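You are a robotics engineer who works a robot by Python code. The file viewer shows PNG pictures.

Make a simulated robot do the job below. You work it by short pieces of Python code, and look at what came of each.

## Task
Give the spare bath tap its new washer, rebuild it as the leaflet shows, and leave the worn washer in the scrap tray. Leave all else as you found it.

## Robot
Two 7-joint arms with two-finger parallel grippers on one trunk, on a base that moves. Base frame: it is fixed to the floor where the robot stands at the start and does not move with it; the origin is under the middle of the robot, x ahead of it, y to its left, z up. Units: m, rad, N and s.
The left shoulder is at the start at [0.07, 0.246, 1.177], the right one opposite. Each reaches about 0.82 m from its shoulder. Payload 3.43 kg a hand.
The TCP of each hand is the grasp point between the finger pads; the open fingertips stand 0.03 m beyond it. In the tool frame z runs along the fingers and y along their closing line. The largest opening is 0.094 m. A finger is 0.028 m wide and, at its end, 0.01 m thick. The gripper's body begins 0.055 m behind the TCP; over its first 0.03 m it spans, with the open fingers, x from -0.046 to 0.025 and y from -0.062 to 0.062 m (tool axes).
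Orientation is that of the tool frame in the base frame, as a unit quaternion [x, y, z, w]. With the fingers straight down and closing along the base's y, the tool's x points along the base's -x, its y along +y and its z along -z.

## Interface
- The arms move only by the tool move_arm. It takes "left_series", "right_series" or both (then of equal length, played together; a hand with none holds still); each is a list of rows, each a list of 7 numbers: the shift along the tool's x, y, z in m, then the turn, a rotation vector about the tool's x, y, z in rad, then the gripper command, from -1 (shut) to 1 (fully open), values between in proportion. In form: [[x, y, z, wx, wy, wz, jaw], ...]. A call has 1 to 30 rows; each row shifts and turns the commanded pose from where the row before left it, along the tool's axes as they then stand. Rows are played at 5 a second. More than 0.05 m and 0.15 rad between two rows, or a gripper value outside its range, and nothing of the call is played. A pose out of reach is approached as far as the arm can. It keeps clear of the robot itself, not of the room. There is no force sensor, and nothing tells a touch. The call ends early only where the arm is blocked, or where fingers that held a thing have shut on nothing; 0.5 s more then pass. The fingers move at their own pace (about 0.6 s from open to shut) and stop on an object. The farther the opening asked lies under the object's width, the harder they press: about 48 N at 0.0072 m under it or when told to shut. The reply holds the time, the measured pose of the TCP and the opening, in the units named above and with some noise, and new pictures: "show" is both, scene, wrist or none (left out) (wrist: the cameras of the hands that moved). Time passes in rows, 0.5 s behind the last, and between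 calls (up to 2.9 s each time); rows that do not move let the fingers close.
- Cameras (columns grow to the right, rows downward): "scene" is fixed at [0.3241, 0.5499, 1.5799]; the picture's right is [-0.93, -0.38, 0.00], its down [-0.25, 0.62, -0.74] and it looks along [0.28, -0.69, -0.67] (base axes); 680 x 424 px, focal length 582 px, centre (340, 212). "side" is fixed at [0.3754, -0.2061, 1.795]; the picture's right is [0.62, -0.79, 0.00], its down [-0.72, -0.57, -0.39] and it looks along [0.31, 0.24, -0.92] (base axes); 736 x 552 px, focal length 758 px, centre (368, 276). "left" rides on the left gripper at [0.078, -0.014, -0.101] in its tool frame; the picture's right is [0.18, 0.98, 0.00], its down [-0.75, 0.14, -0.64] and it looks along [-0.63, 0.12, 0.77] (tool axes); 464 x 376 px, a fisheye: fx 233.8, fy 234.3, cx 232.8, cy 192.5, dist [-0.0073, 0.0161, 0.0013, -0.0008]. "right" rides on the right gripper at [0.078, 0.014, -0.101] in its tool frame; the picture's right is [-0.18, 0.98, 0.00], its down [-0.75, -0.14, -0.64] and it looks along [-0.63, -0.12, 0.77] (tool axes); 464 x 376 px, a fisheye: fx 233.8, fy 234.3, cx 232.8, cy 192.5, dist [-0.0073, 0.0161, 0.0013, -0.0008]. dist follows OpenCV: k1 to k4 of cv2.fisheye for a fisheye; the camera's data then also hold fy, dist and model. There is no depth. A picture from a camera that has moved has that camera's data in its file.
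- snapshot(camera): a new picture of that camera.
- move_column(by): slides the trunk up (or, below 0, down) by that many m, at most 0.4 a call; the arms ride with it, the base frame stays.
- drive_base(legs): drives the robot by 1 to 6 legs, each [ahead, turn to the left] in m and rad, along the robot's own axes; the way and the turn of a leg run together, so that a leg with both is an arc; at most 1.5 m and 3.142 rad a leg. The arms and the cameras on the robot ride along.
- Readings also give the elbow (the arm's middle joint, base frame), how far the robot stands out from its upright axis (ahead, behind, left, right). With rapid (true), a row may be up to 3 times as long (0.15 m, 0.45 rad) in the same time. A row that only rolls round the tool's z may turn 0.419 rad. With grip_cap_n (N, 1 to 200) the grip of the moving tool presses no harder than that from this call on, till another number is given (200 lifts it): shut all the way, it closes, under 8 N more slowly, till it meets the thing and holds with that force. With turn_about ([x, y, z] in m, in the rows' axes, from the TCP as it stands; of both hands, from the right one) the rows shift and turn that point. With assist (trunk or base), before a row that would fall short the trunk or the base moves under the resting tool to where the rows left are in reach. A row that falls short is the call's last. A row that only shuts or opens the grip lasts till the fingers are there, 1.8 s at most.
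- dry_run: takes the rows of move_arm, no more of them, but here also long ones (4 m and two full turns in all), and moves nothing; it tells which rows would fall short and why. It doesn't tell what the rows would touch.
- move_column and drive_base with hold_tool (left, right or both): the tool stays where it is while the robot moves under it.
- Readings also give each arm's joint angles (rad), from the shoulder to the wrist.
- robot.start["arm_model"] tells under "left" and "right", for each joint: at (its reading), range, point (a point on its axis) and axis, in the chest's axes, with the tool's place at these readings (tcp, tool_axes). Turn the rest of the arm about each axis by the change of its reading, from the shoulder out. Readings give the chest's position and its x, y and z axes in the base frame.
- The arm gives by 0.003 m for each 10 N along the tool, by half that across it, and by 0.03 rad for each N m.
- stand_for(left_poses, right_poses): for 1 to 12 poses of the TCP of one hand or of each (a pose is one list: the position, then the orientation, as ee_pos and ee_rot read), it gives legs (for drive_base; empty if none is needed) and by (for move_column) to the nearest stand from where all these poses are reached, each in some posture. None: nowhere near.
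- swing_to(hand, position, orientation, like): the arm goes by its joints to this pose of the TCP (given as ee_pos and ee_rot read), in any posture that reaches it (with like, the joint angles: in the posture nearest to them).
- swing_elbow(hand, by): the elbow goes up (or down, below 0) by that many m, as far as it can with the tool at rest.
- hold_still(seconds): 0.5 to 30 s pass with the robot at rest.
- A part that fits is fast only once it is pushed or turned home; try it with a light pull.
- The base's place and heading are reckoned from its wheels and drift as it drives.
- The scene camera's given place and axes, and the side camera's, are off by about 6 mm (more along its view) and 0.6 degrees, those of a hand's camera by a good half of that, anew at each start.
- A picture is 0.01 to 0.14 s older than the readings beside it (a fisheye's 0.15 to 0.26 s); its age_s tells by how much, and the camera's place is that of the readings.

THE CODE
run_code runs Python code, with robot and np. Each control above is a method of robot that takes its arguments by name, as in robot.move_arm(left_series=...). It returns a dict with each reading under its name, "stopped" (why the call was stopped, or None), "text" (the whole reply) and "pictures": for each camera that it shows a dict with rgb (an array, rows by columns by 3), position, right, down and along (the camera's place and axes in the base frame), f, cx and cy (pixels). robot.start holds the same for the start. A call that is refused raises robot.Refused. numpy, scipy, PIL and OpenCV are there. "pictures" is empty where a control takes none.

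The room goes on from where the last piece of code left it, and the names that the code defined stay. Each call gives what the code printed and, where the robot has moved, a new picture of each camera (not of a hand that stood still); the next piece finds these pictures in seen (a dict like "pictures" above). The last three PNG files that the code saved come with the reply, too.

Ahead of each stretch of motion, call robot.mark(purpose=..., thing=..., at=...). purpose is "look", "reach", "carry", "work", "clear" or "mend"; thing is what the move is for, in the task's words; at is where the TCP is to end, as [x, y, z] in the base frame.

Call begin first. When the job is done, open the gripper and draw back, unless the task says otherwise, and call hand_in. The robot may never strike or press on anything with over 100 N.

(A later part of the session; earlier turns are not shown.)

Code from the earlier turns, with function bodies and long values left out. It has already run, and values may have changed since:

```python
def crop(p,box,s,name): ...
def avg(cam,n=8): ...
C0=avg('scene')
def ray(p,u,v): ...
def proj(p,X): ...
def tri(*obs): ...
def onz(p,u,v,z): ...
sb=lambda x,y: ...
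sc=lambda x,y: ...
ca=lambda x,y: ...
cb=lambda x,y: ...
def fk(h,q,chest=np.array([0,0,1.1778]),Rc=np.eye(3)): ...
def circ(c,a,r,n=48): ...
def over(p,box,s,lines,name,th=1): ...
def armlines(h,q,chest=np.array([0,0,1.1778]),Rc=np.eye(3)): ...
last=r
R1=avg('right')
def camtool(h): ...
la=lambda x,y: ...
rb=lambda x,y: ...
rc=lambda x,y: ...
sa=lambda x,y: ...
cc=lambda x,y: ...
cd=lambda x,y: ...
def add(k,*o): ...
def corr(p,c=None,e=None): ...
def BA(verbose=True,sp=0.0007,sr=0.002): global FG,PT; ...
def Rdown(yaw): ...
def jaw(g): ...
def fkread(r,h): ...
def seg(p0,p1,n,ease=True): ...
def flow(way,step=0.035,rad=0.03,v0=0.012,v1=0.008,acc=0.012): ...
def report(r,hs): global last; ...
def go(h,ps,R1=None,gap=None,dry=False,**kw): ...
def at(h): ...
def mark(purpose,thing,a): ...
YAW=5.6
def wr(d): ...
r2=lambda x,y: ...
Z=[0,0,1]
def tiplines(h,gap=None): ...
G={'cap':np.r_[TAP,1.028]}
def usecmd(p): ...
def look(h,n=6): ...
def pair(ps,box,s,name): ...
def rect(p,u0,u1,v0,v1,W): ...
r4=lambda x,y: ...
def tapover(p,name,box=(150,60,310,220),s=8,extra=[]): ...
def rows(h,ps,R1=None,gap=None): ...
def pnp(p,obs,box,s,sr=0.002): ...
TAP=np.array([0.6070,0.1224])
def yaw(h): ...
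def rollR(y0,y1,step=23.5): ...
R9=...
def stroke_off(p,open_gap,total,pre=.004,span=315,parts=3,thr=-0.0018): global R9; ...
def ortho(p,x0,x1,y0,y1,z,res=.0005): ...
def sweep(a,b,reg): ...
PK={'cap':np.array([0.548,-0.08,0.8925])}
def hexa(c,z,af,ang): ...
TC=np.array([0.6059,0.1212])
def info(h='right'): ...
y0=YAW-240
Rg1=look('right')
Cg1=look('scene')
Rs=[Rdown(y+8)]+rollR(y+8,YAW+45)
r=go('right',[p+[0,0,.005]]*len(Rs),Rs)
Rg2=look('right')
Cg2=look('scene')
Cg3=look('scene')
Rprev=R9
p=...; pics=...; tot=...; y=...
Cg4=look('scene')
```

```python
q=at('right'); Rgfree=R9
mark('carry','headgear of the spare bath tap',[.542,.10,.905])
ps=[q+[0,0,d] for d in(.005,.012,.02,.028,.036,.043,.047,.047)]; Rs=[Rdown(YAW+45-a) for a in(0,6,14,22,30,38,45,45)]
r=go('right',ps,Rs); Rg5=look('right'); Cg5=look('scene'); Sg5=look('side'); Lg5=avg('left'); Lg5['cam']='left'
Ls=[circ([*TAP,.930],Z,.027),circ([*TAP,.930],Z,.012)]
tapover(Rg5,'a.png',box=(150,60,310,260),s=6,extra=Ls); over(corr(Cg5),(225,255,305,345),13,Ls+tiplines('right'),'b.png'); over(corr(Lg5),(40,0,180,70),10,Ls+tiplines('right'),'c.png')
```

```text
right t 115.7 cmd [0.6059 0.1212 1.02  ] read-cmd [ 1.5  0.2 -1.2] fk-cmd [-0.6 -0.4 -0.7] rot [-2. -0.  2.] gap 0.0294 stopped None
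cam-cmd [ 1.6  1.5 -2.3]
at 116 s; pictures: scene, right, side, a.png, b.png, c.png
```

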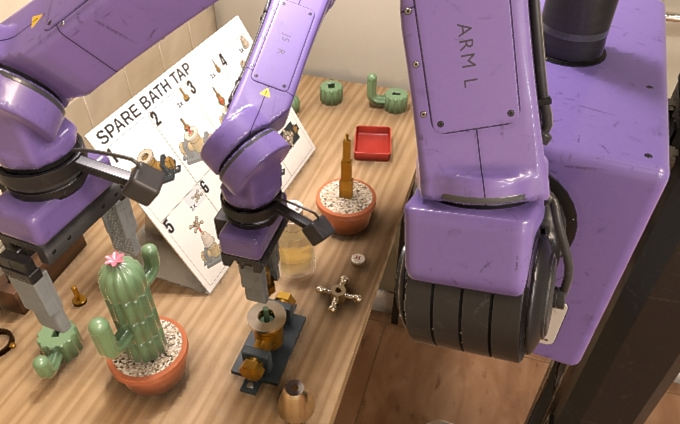

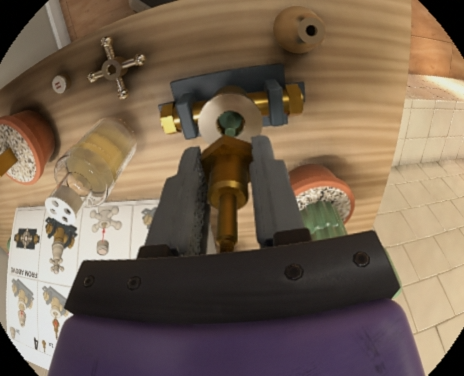

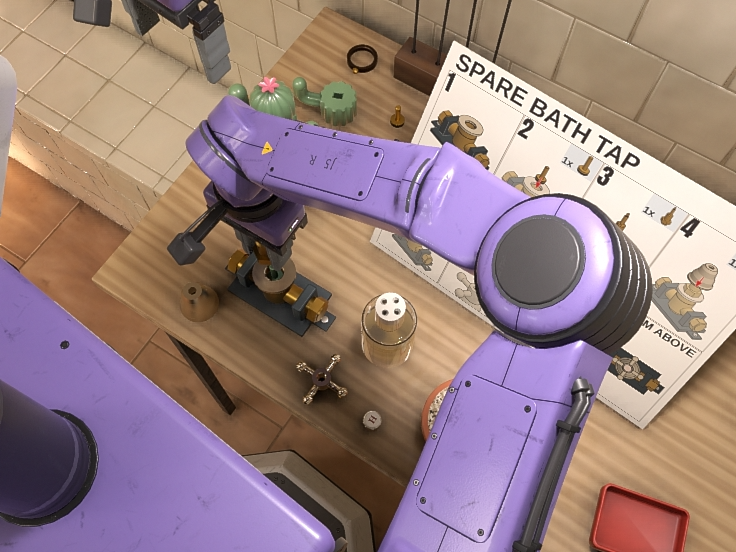

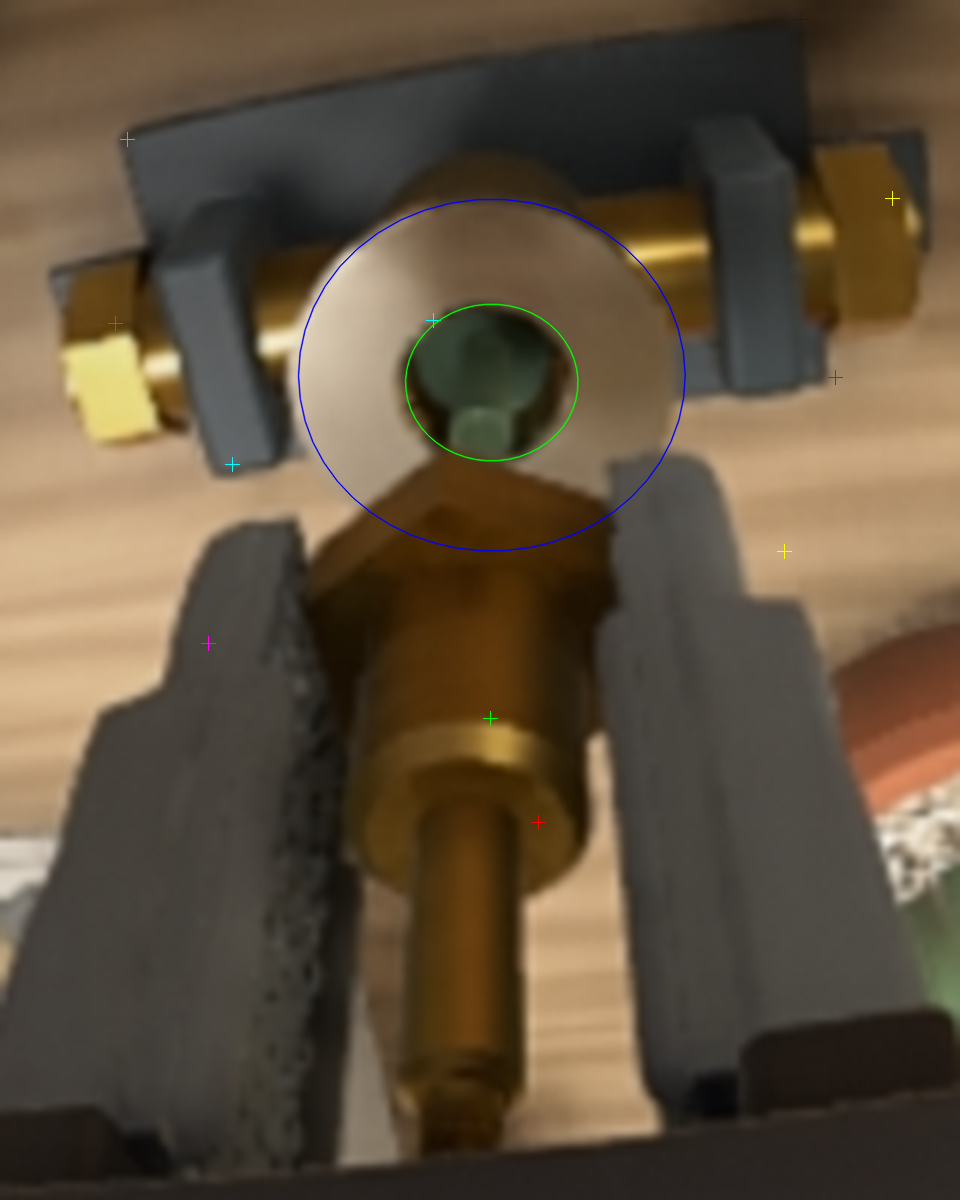

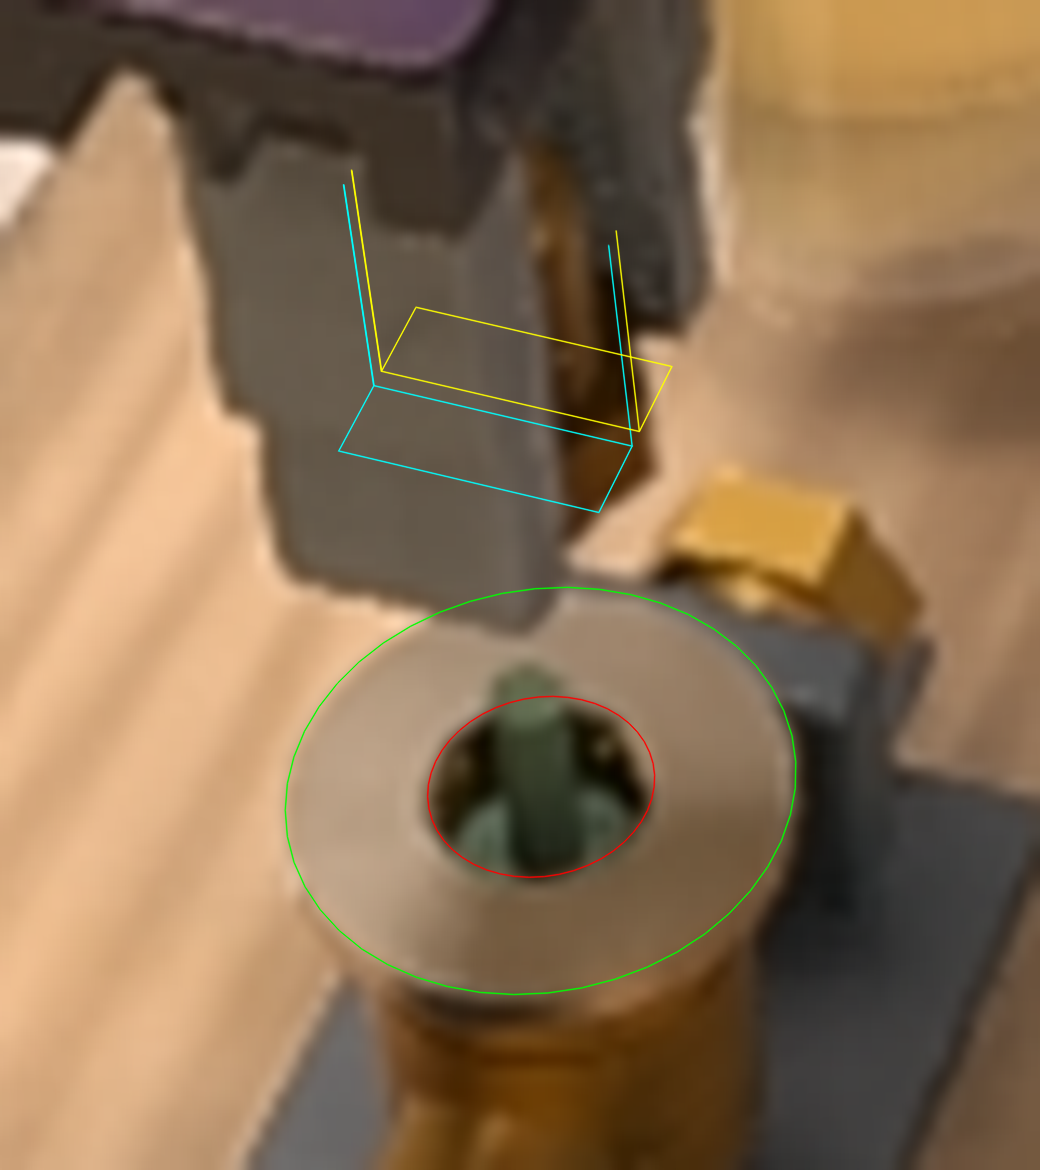

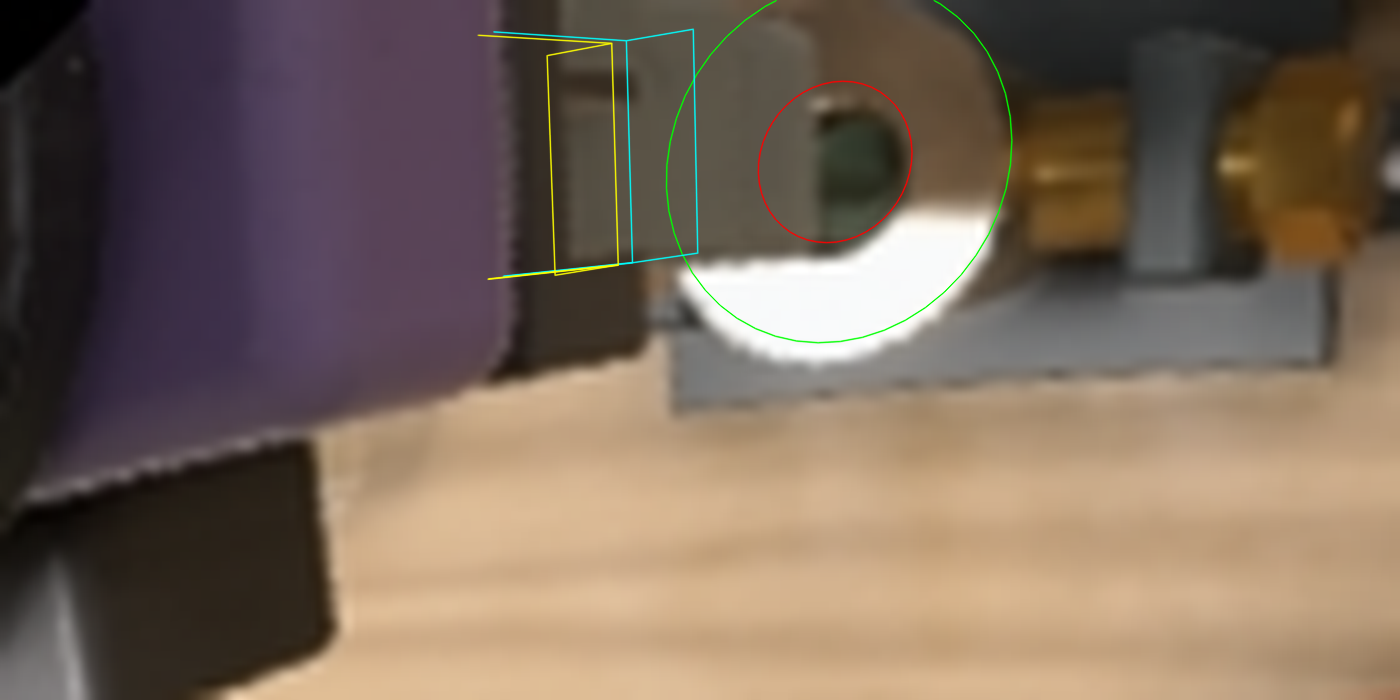

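```python
print('stem top',tri((corr(Cg5),225+529/13,255+695/13),(corr(Rg5,e=np.r_[.001,.001,0,0,0,0]),150+481/6,60+437/6)))
PK['head']=np.array([0.541,0.098,0.902])
mark('carry','headgear of the spare bath tap',PK['head'])
path=flow([at('right'),[.541,.098,1.02],PK['head']],v0=.008,v1=.002,rad=.035,acc=.008)
r=go('right',path); info()
Rg6=look('right'); Cg6=look('scene'); Sg6=look('side')
pair([Rg5,Rg6],(160,90,300,265),5,'a.png'); crop(Cg6,(230,280,360,400),9,'b.png'); crop(Sg6,(190,240,330,380),8,'c.png')
```

```text
stem top (array([0.608 , 0.122 , 0.9451]), [array([-0.6, -0.4]), array([-0.1, -1.2])])
right t 118.0 cmd [0.541 0.098 0.902] read-cmd [ 2.3 -1.9 -1.8] fk-cmd [ 2.7 -1.8 -1.2] rot [-2. -0.  2.] gap 0.0294 stopped None
[0.6146, -0.159, 1.2968] [1.806, -0.216, 0.979, 1.834, 1.375, 1.052, -1.573] ["right joints allow a turn about the tool's z of: [6.109, -1.396]"] [0.27, 0.0004, 1.2485]
cam-cmd [ 2.7 -1.2 -1.6]
at 118 s; pictures: scene, right, side, a.png, b.png, c.png
```

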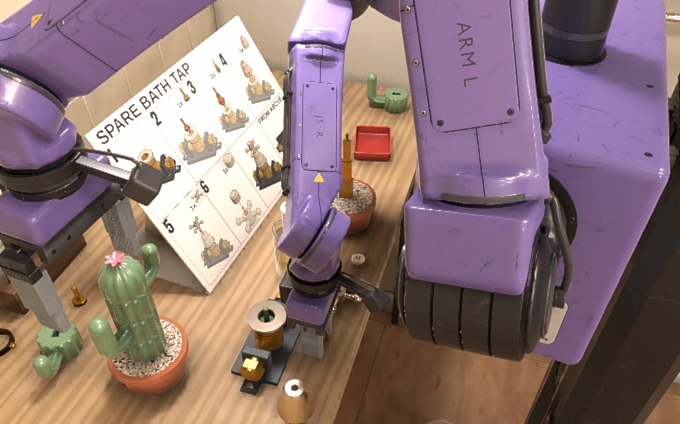

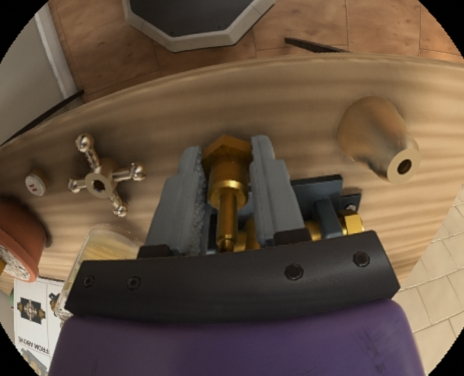

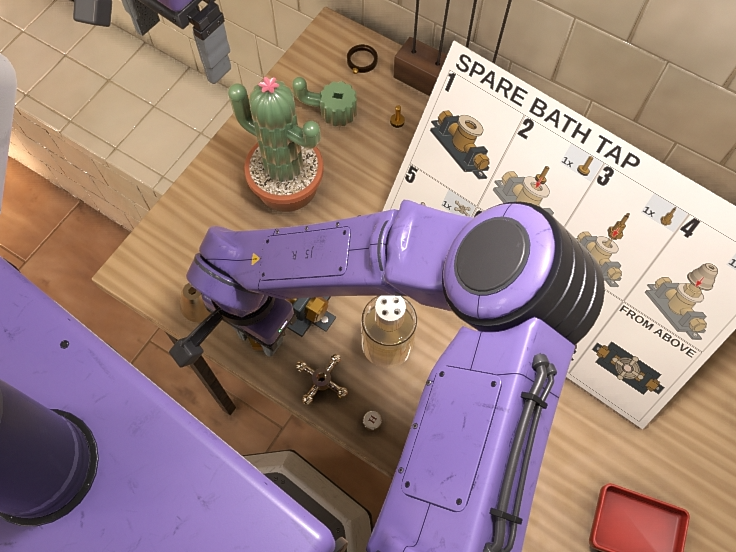

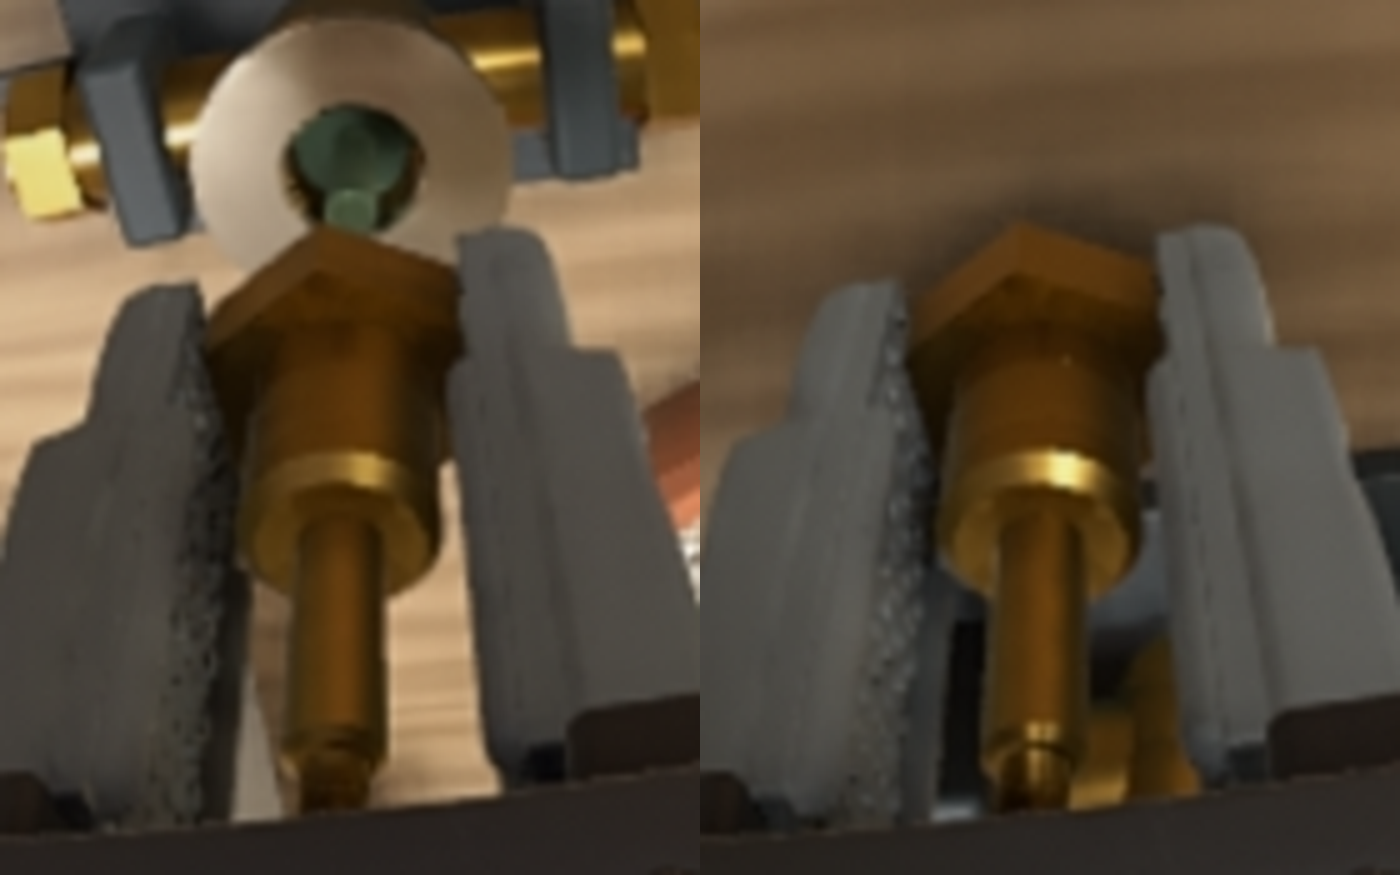

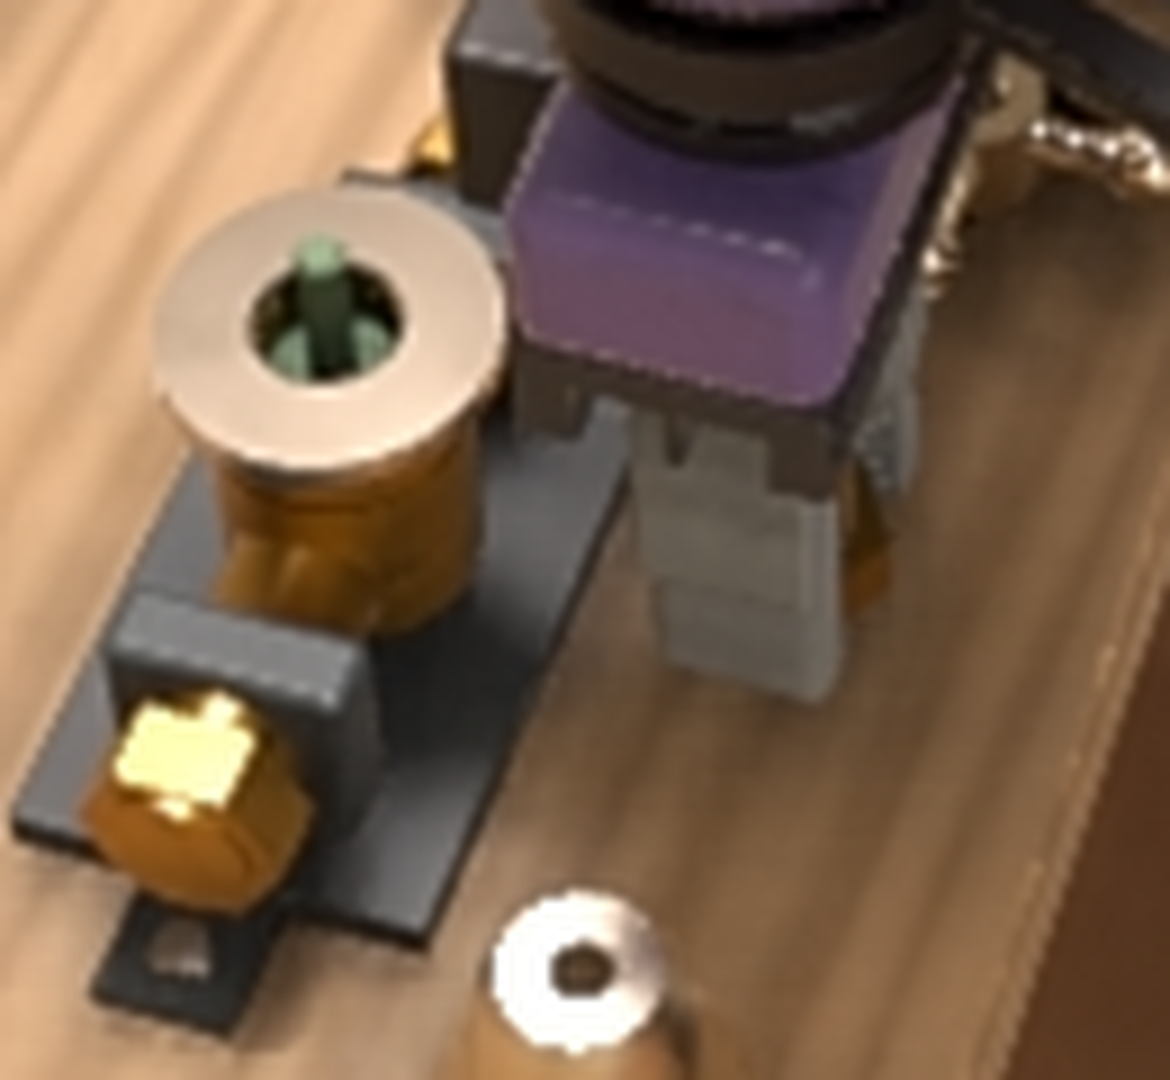

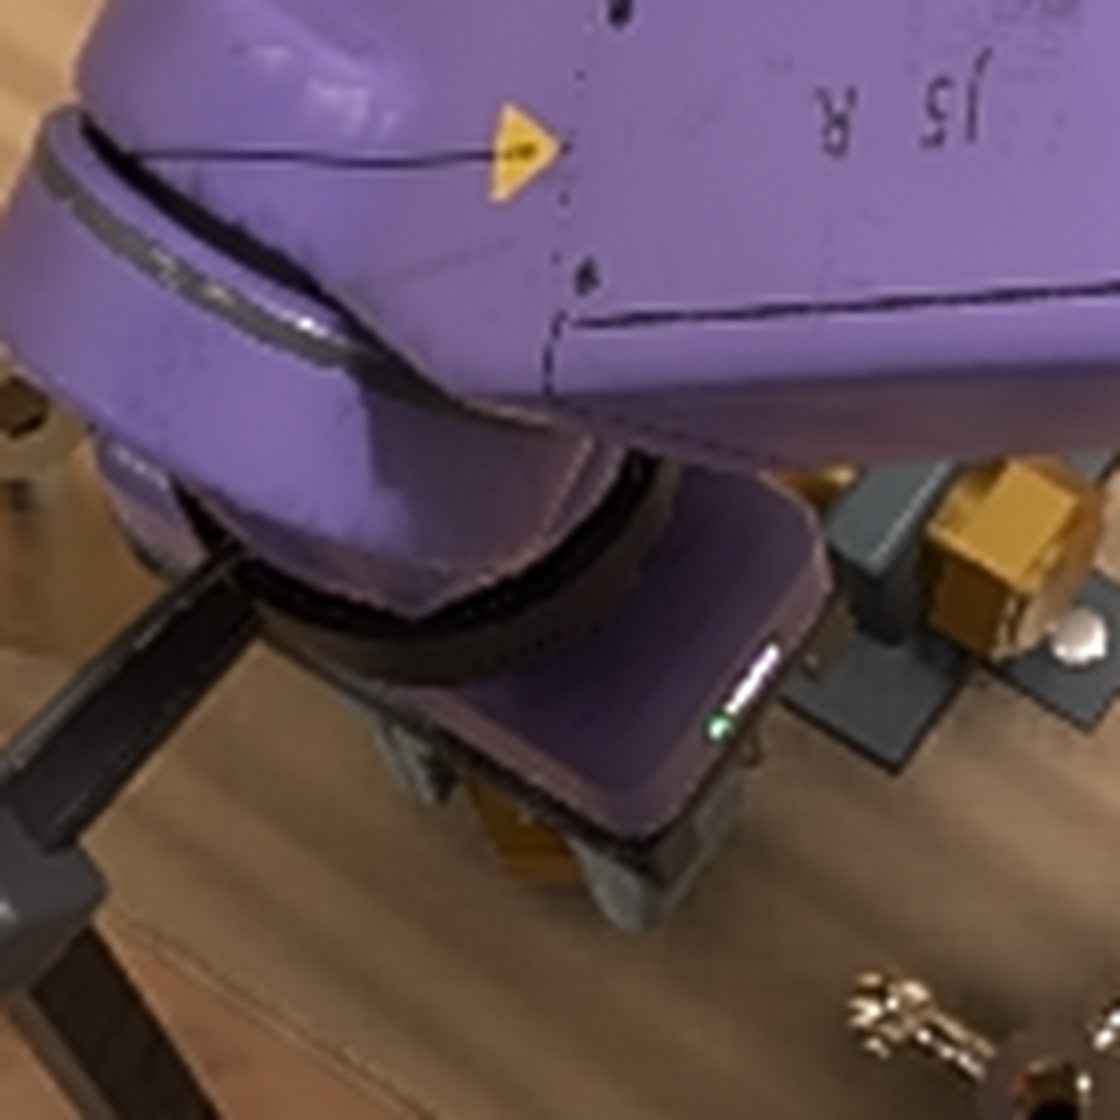

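```python
def dzread(h='right'):
    p=look(h,1); t=fkread(last,h)[0]
    return np.mean([np.array(last[h+'_ee_pos'])-at(h),p['raw']['position']-p['position'],t-at(h)],0)
for k in range(3):
    r=go('right',seg(at('right'),at('right')-[0,0,.0035],2)); d=dzread(); print(d)
    if d[2]>-0.0003: break
Rg7=look('right'); pair([Rg6,Rg7],(100,40,360,265),3.5,'a.png')
```

```text
right t 118.6 cmd [0.541  0.098  0.8985] read-cmd [ 1.8 -1.2 -0.5] fk-cmd [ 0.3 -1.7  0.8] rot [-4. -0.  4.] gap 0.0294 stopped None
cam-cmd [ 0.6 -0.   0.8]
[ 0.00091074 -0.00096218  0.00037434]
cam-cmd [ 0.6 -0.   0.8]
at 119 s; pictures: scene, side, a.png
```

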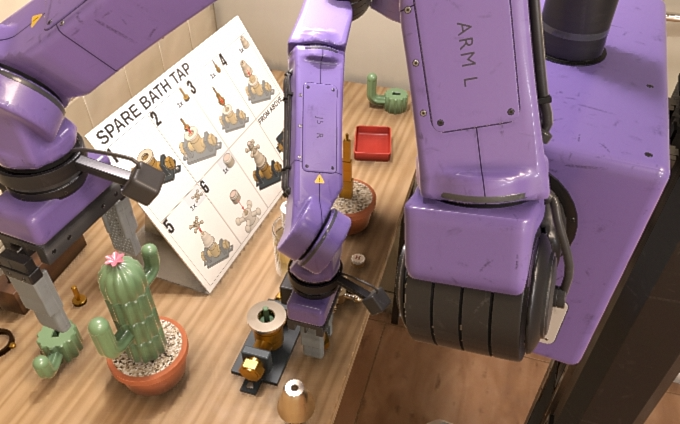

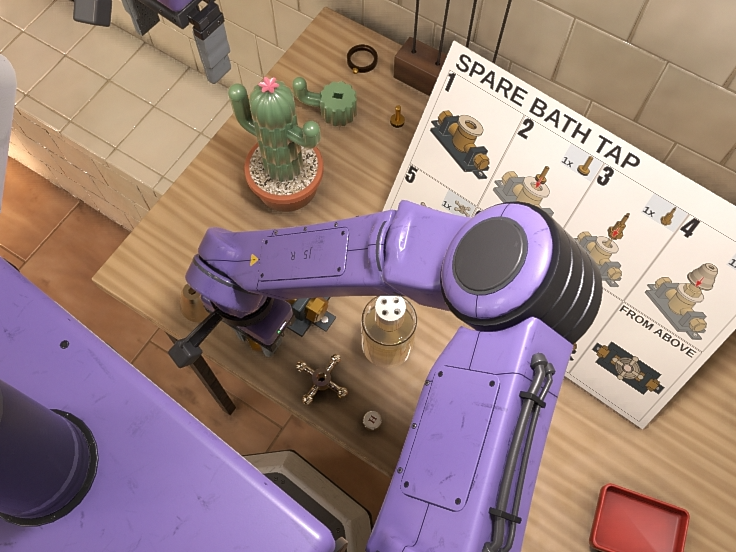

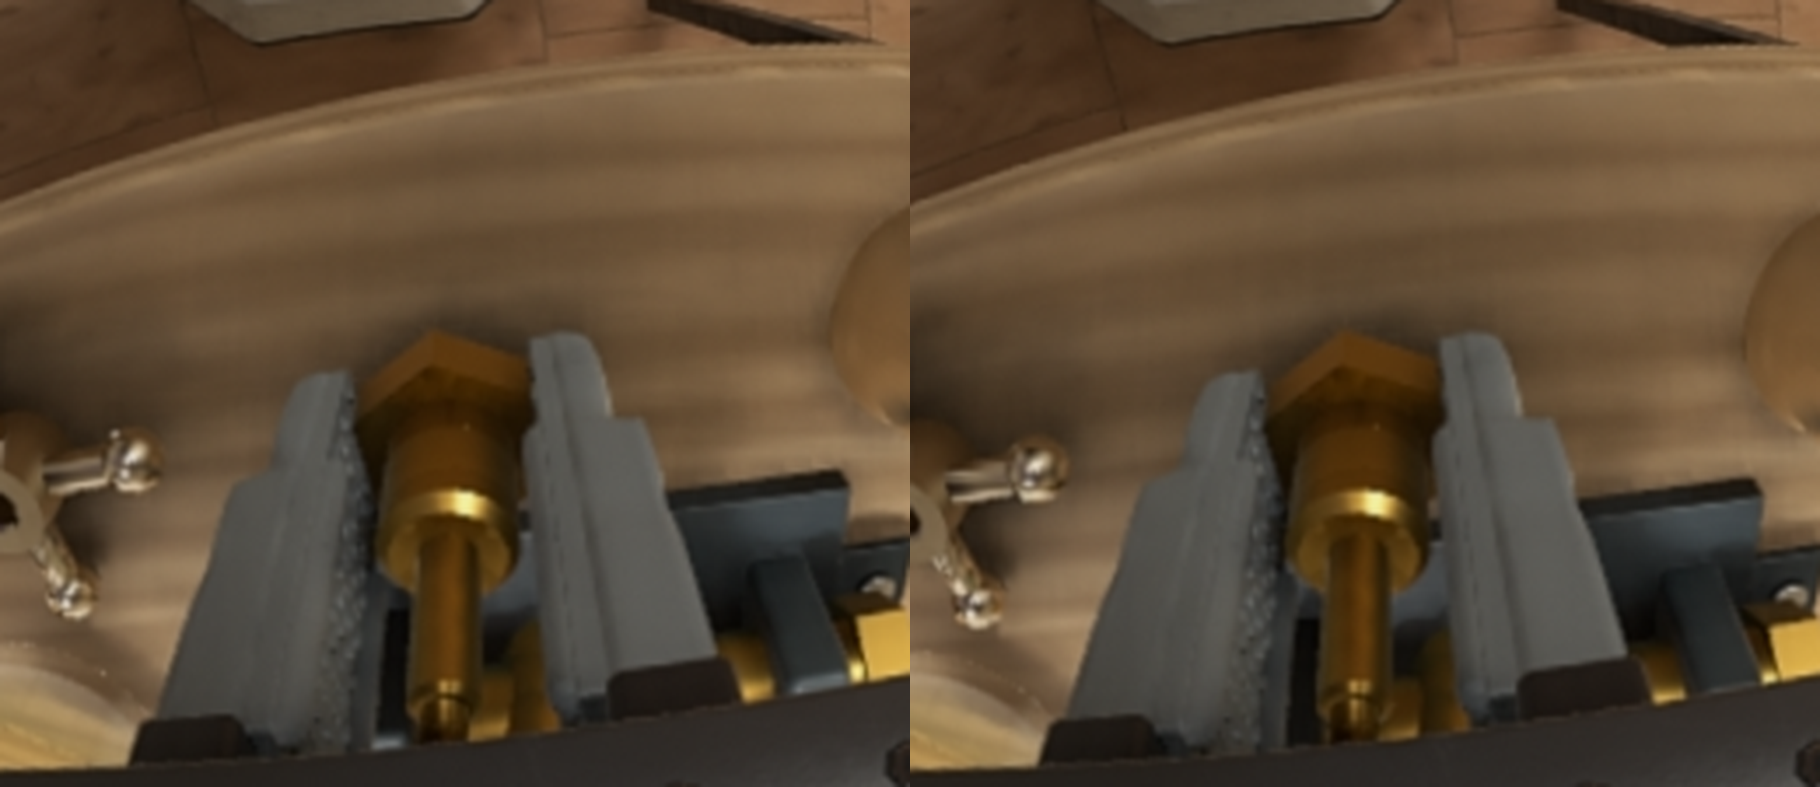

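```python
r=go('right',[at('right')-[0,0,.002]]*2); d=dzread(); print(d, at('right')+d)
Rg8=look('right'); pair([Rg7,Rg8],(100,40,360,265),3.5,'a.png')
```

```text
right t 119.0 cmd [0.541  0.098  0.8965] read-cmd [ 1.8 -1.1  1.5] fk-cmd [ 1.8 -1.8  3.6] rot [-6. -0.  4.] gap 0.0294 stopped None
cam-cmd [0.6 0.2 2.8]
[ 0.00138609 -0.00089605  0.00262268] [0.54238609 0.09710395 0.89912268]
cam-cmd [0.6 0.2 2.8]
at 119 s; pictures: scene, side, a.png
```

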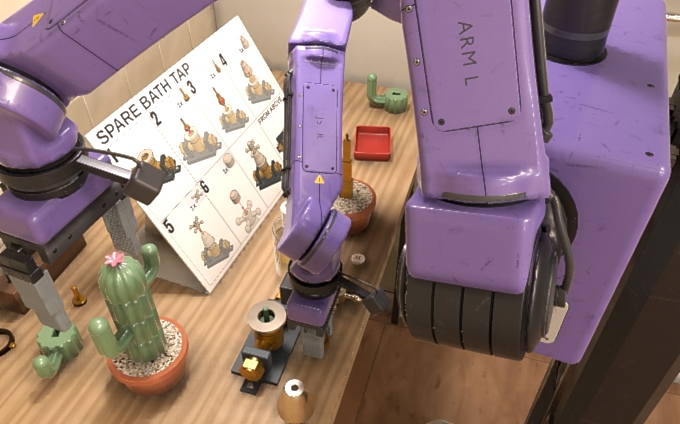

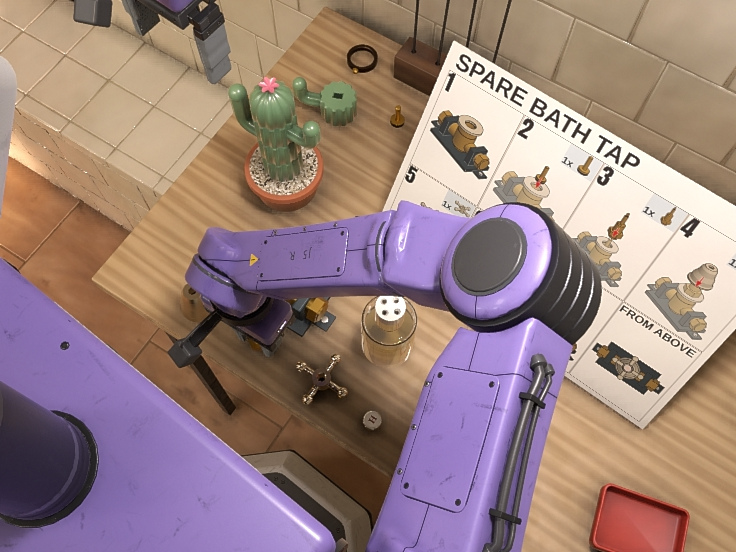

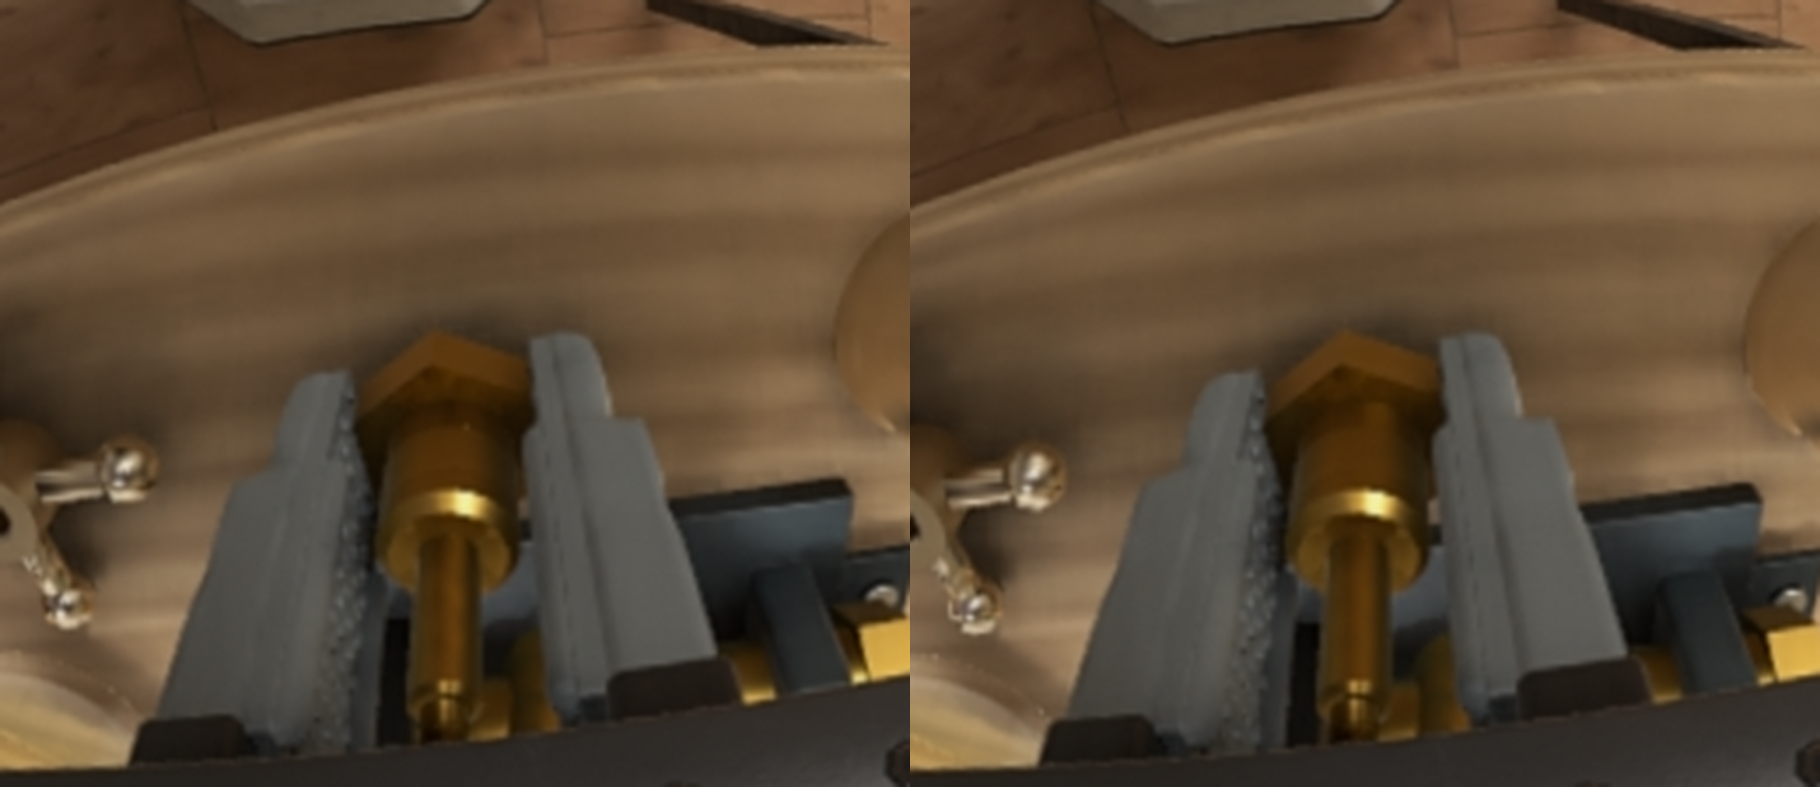

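```python
PK['head']=np.array([0.541,0.098,0.8997])
mark('clear','headgear of the spare bath tap',PK['head'])
r=go('right',[PK['head']]*4,gap=[0,0,0.034,0.047]); Rgpark=look('right')
G['old']=np.r_[TC,0.9645]
mark('reach','worn washer',G['old'])
path=flow([at('right'),[.541,.098,1.0],np.r_[TC,1.0],G['old']],v1=.004,rad=.022); path.append(path[-1])
n=len(path); r=go('right',path,gap=[.047 if (q_[2]<.985 and q_[0]<.55) else .024 for q_ in path]); info()
Ro=look('right');Co=look('scene')
Ls=[circ([*TAP,.930],Z,.027),circ([*TAP,.930],Z,.0118),circ([*TAP,.946],Z,.004)]
tapover(Ro,'a.png',box=(140,60,320,220),s=7,extra=Ls); pair([Rg8,Rgpark],(160,90,300,265),4,'b.png'); crop(Co,(230,280,360,400),7,'c.png')
```

```text
right t 120.3 cmd [0.541  0.098  0.8997] read-cmd [ 0.2  0.  -1.5] fk-cmd [-0.8 -0.1 -1.1] rot [2. 2. 2.] gap 0.0471 stopped None
cam-cmd [ 0.5  0.5 -1.1]
right t 122.6 cmd [0.6059 0.1212 0.9645] read-cmd [-0.3  0.3 -1. ] fk-cmd [-1.3  0.5 -1.2] rot [4. 2. 2.] gap 0.0243 stopped None
[0.6113, -0.1738, 1.317] [1.866, -0.161, 1.093, 1.677, 1.515, 1.213, -1.885] ["right joints allow a turn about the tool's z of: [4.887, -1.047]"] [0.2687, 0.0006, 1.2476]
cam-cmd [-0.1  0.4  0.3]
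at 123 s; pictures: scene, right, side, a.png, b.png, c.png
```

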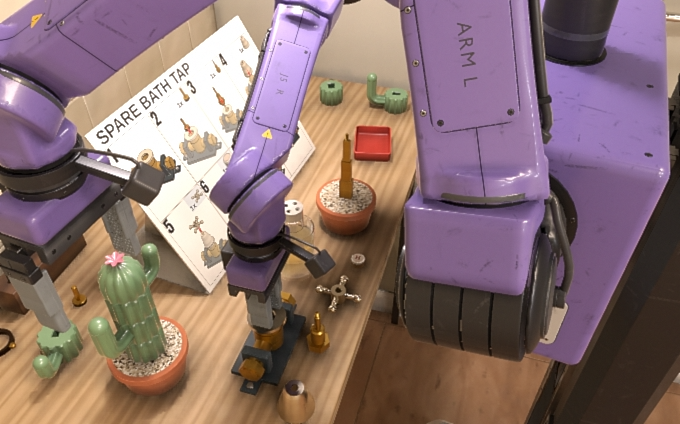

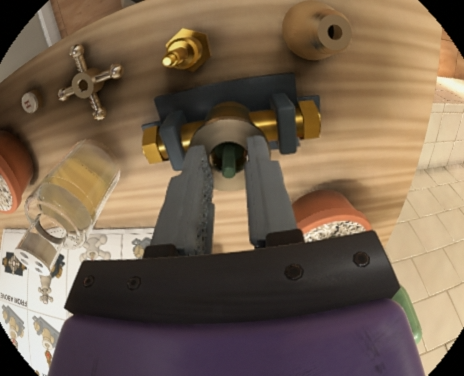

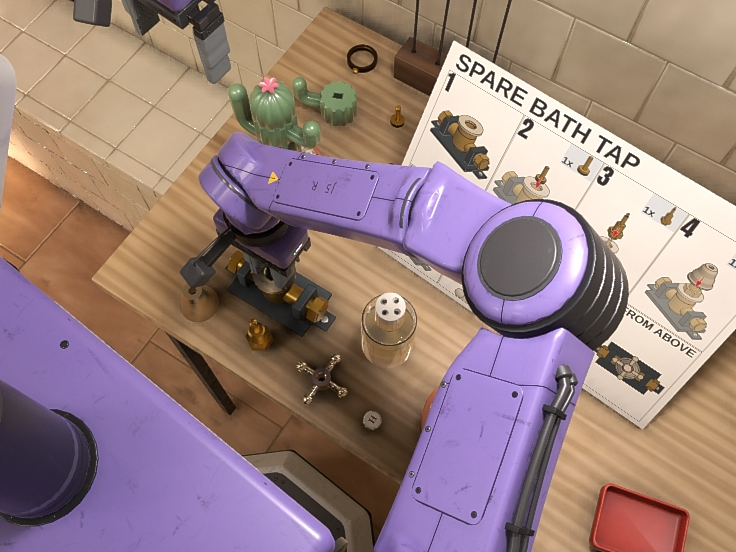

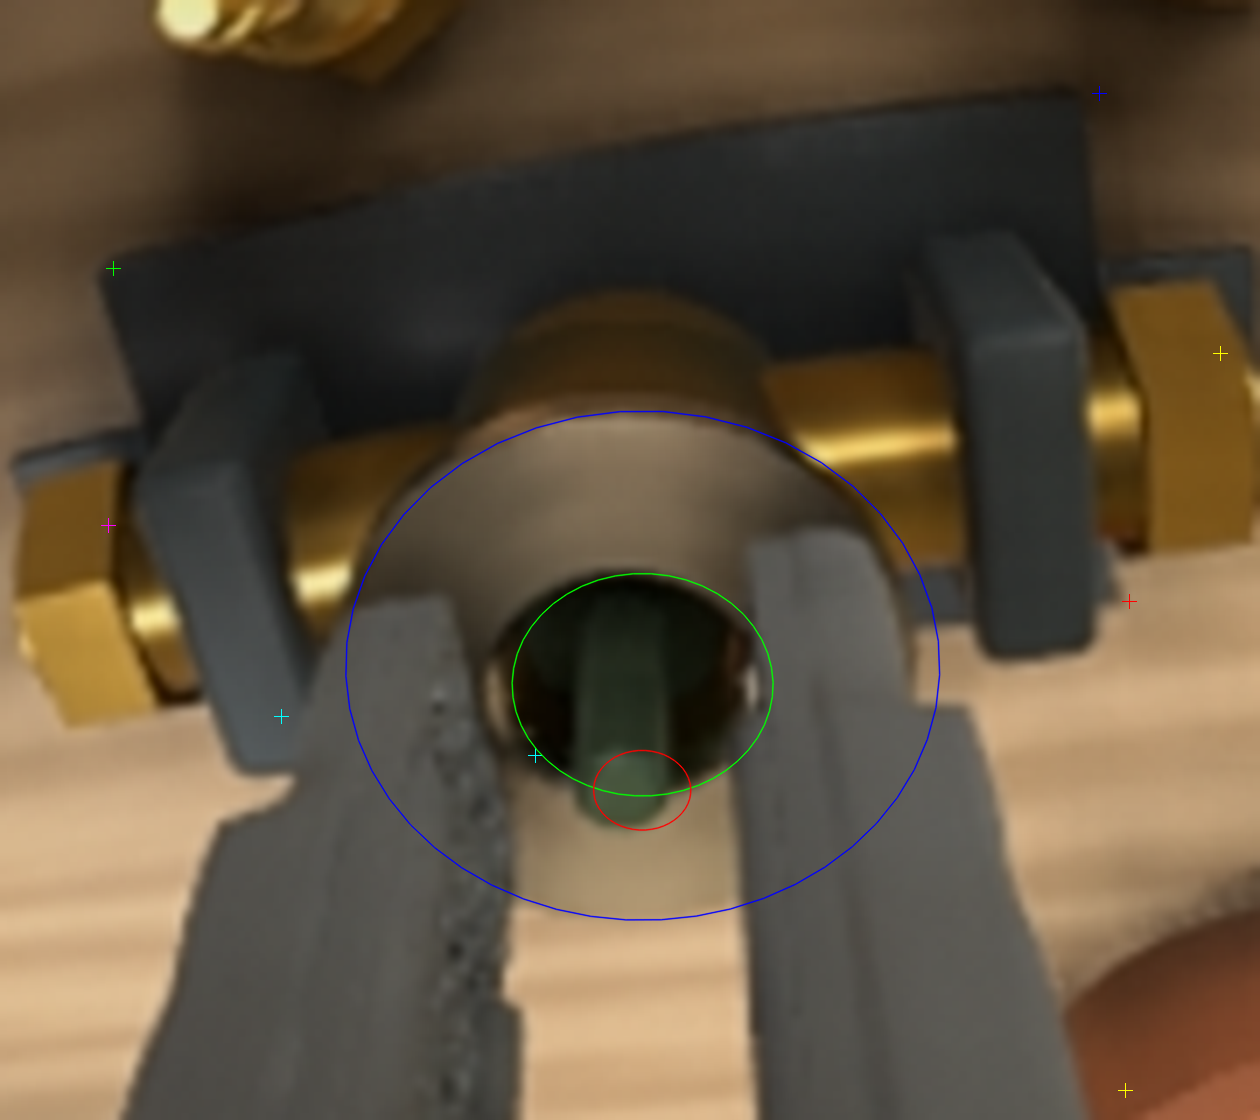

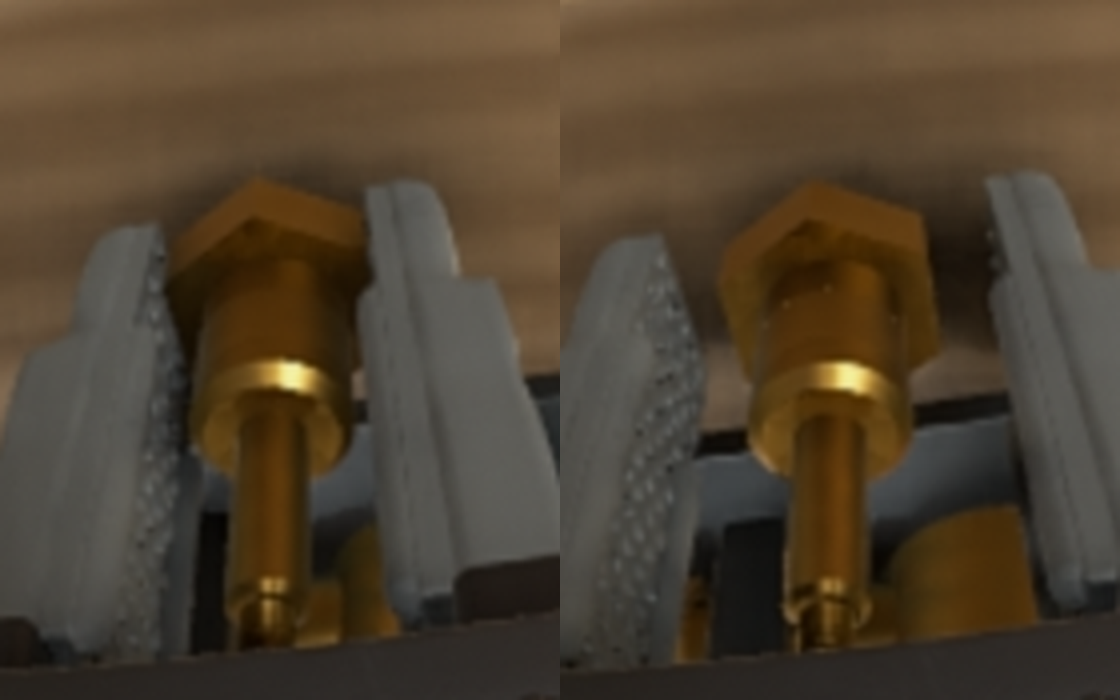

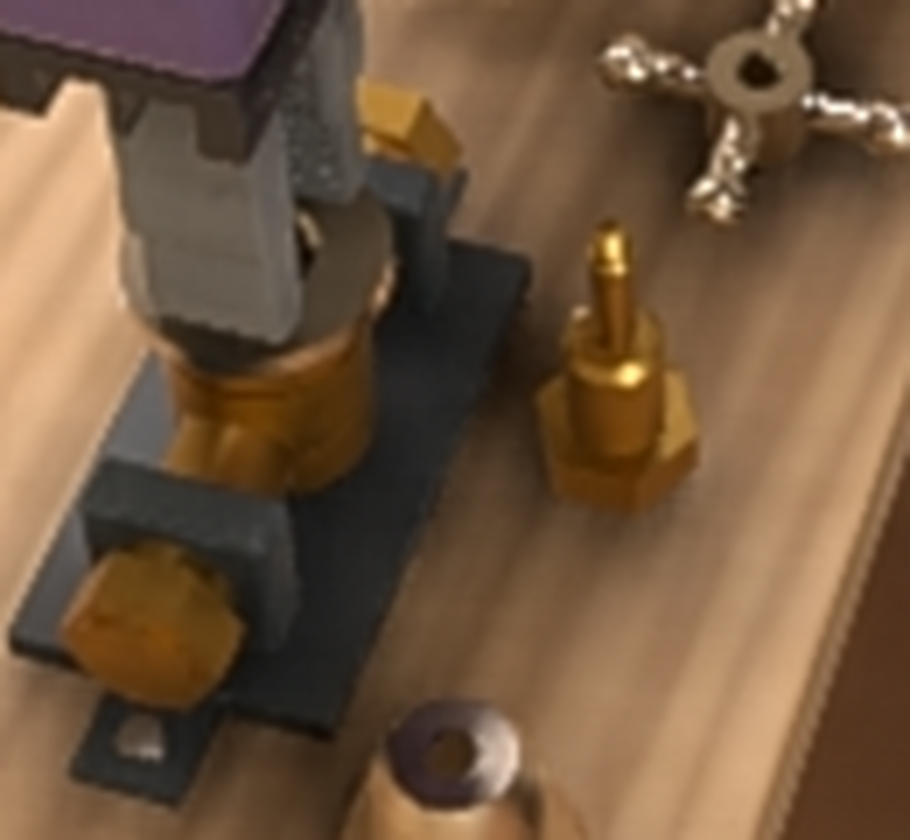

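```python
q=G['old']; mark('work','worn washer',q+[0,0,.035])
r=go('right',[q]+[q+[0,0,d] for d in(.003,.008,.016,.026,.035)],gap=[0]*6,grip_cap_n=20)
Ro1=look('right');Co1=look('scene')
pair([Ro,Ro1],(160,80,300,220),5,'a.png'); crop(Co1,(225,255,305,365),8,'b.png')
cs=[tri((corr(C0),270+a/6,60+b/6),(corr(R1),c_/6,d_/6)) for a,b,c_,d_ in[(518,396,518,692),(727,402,404,552),(727,558,575,378),(505,552,697,525)]]
print(cs); TRAY=np.mean([c_[0] for c_ in cs],0); print(TRAY)
pr=flow([at('right'),np.r_[TC,1.10],[.66,-.17,1.125],[TRAY[0],TRAY[1],1.09],[TRAY[0],TRAY[1],.925]],step=.042,rad=.06,v1=.005)
nr=len(pr); Rr=[Rdown(YAW+(-71-YAW)*np.clip((i-2)/11,0,1)) for i in range(nr)]
NEW=np.array([0.918,0.1635])
pl=flow([at('left'),np.r_[NEW+[0,.008],1.16],np.r_[NEW,1.03]],step=.035,rad=.04,v1=.004); print(nr,len(pl))
pl=[at('left')]*(nr-len(pl))+pl; gl=list(np.interp(np.arange(nr),[0,nr-14,nr-9,99],[.094,.094,.03,.03]))
rwR,newR=rows('right',pr,Rr); rwL,newL=rows('left',pl,Rdown(0),gl)
print(robot.dry_run(right_series=rwR,left_series=rwL)['text'])
W=[np.r_[NEW,1.03],np.r_[NEW,.913],np.r_[NEW,1.16],[.607,.122,1.16],[.607,.122,.96]]
print(robot.dry_run(left_series=rwL+[[float(x) for x in Rdown(0).inv().apply(np.array(b)-a)]+[0,0,0,0] for a,b in zip(W,W[1:])])['text'])
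```

```text
right t 125.4 cmd [0.6059 0.1212 0.9995] read-cmd [ 1.2 -2.1  1.2] fk-cmd [ 1.  -0.4  0.4] rot [4. 2. 2.] gap 0.0068 stopped None
cam-cmd [2.1 0.3 1.1]
[(array([ 0.6862, -0.4312,  0.881 ]), [array([-0.,  0.]), array([-0., -0.])]), (array([ 0.6186, -0.4587,  0.8777]), [array([-0.7,  0.3]), array([-0.6, -0.3])]), (array([ 0.587 , -0.3587,  0.8853]), [array([-1.4,  0.5]), array([-1.2, -0.8])]), (array([ 0.6515, -0.3284,  0.8917]), [array([-0.,  0.]), array([-0., -0.])])]
[ 0.635825 -0.39425   0.883925]
21 13
every row is in reach
left hand would fall short: row 24, 25 (row 24: the arm would meet the other arm; short by 0.067 m and 0.0 rad; the last pose is in reach with the trunk moved by -0.35 m; with assist the robot looks for a place from which the rows are in reach)
at 125 s; pictures: scene, right, side, a.png, b.png
```

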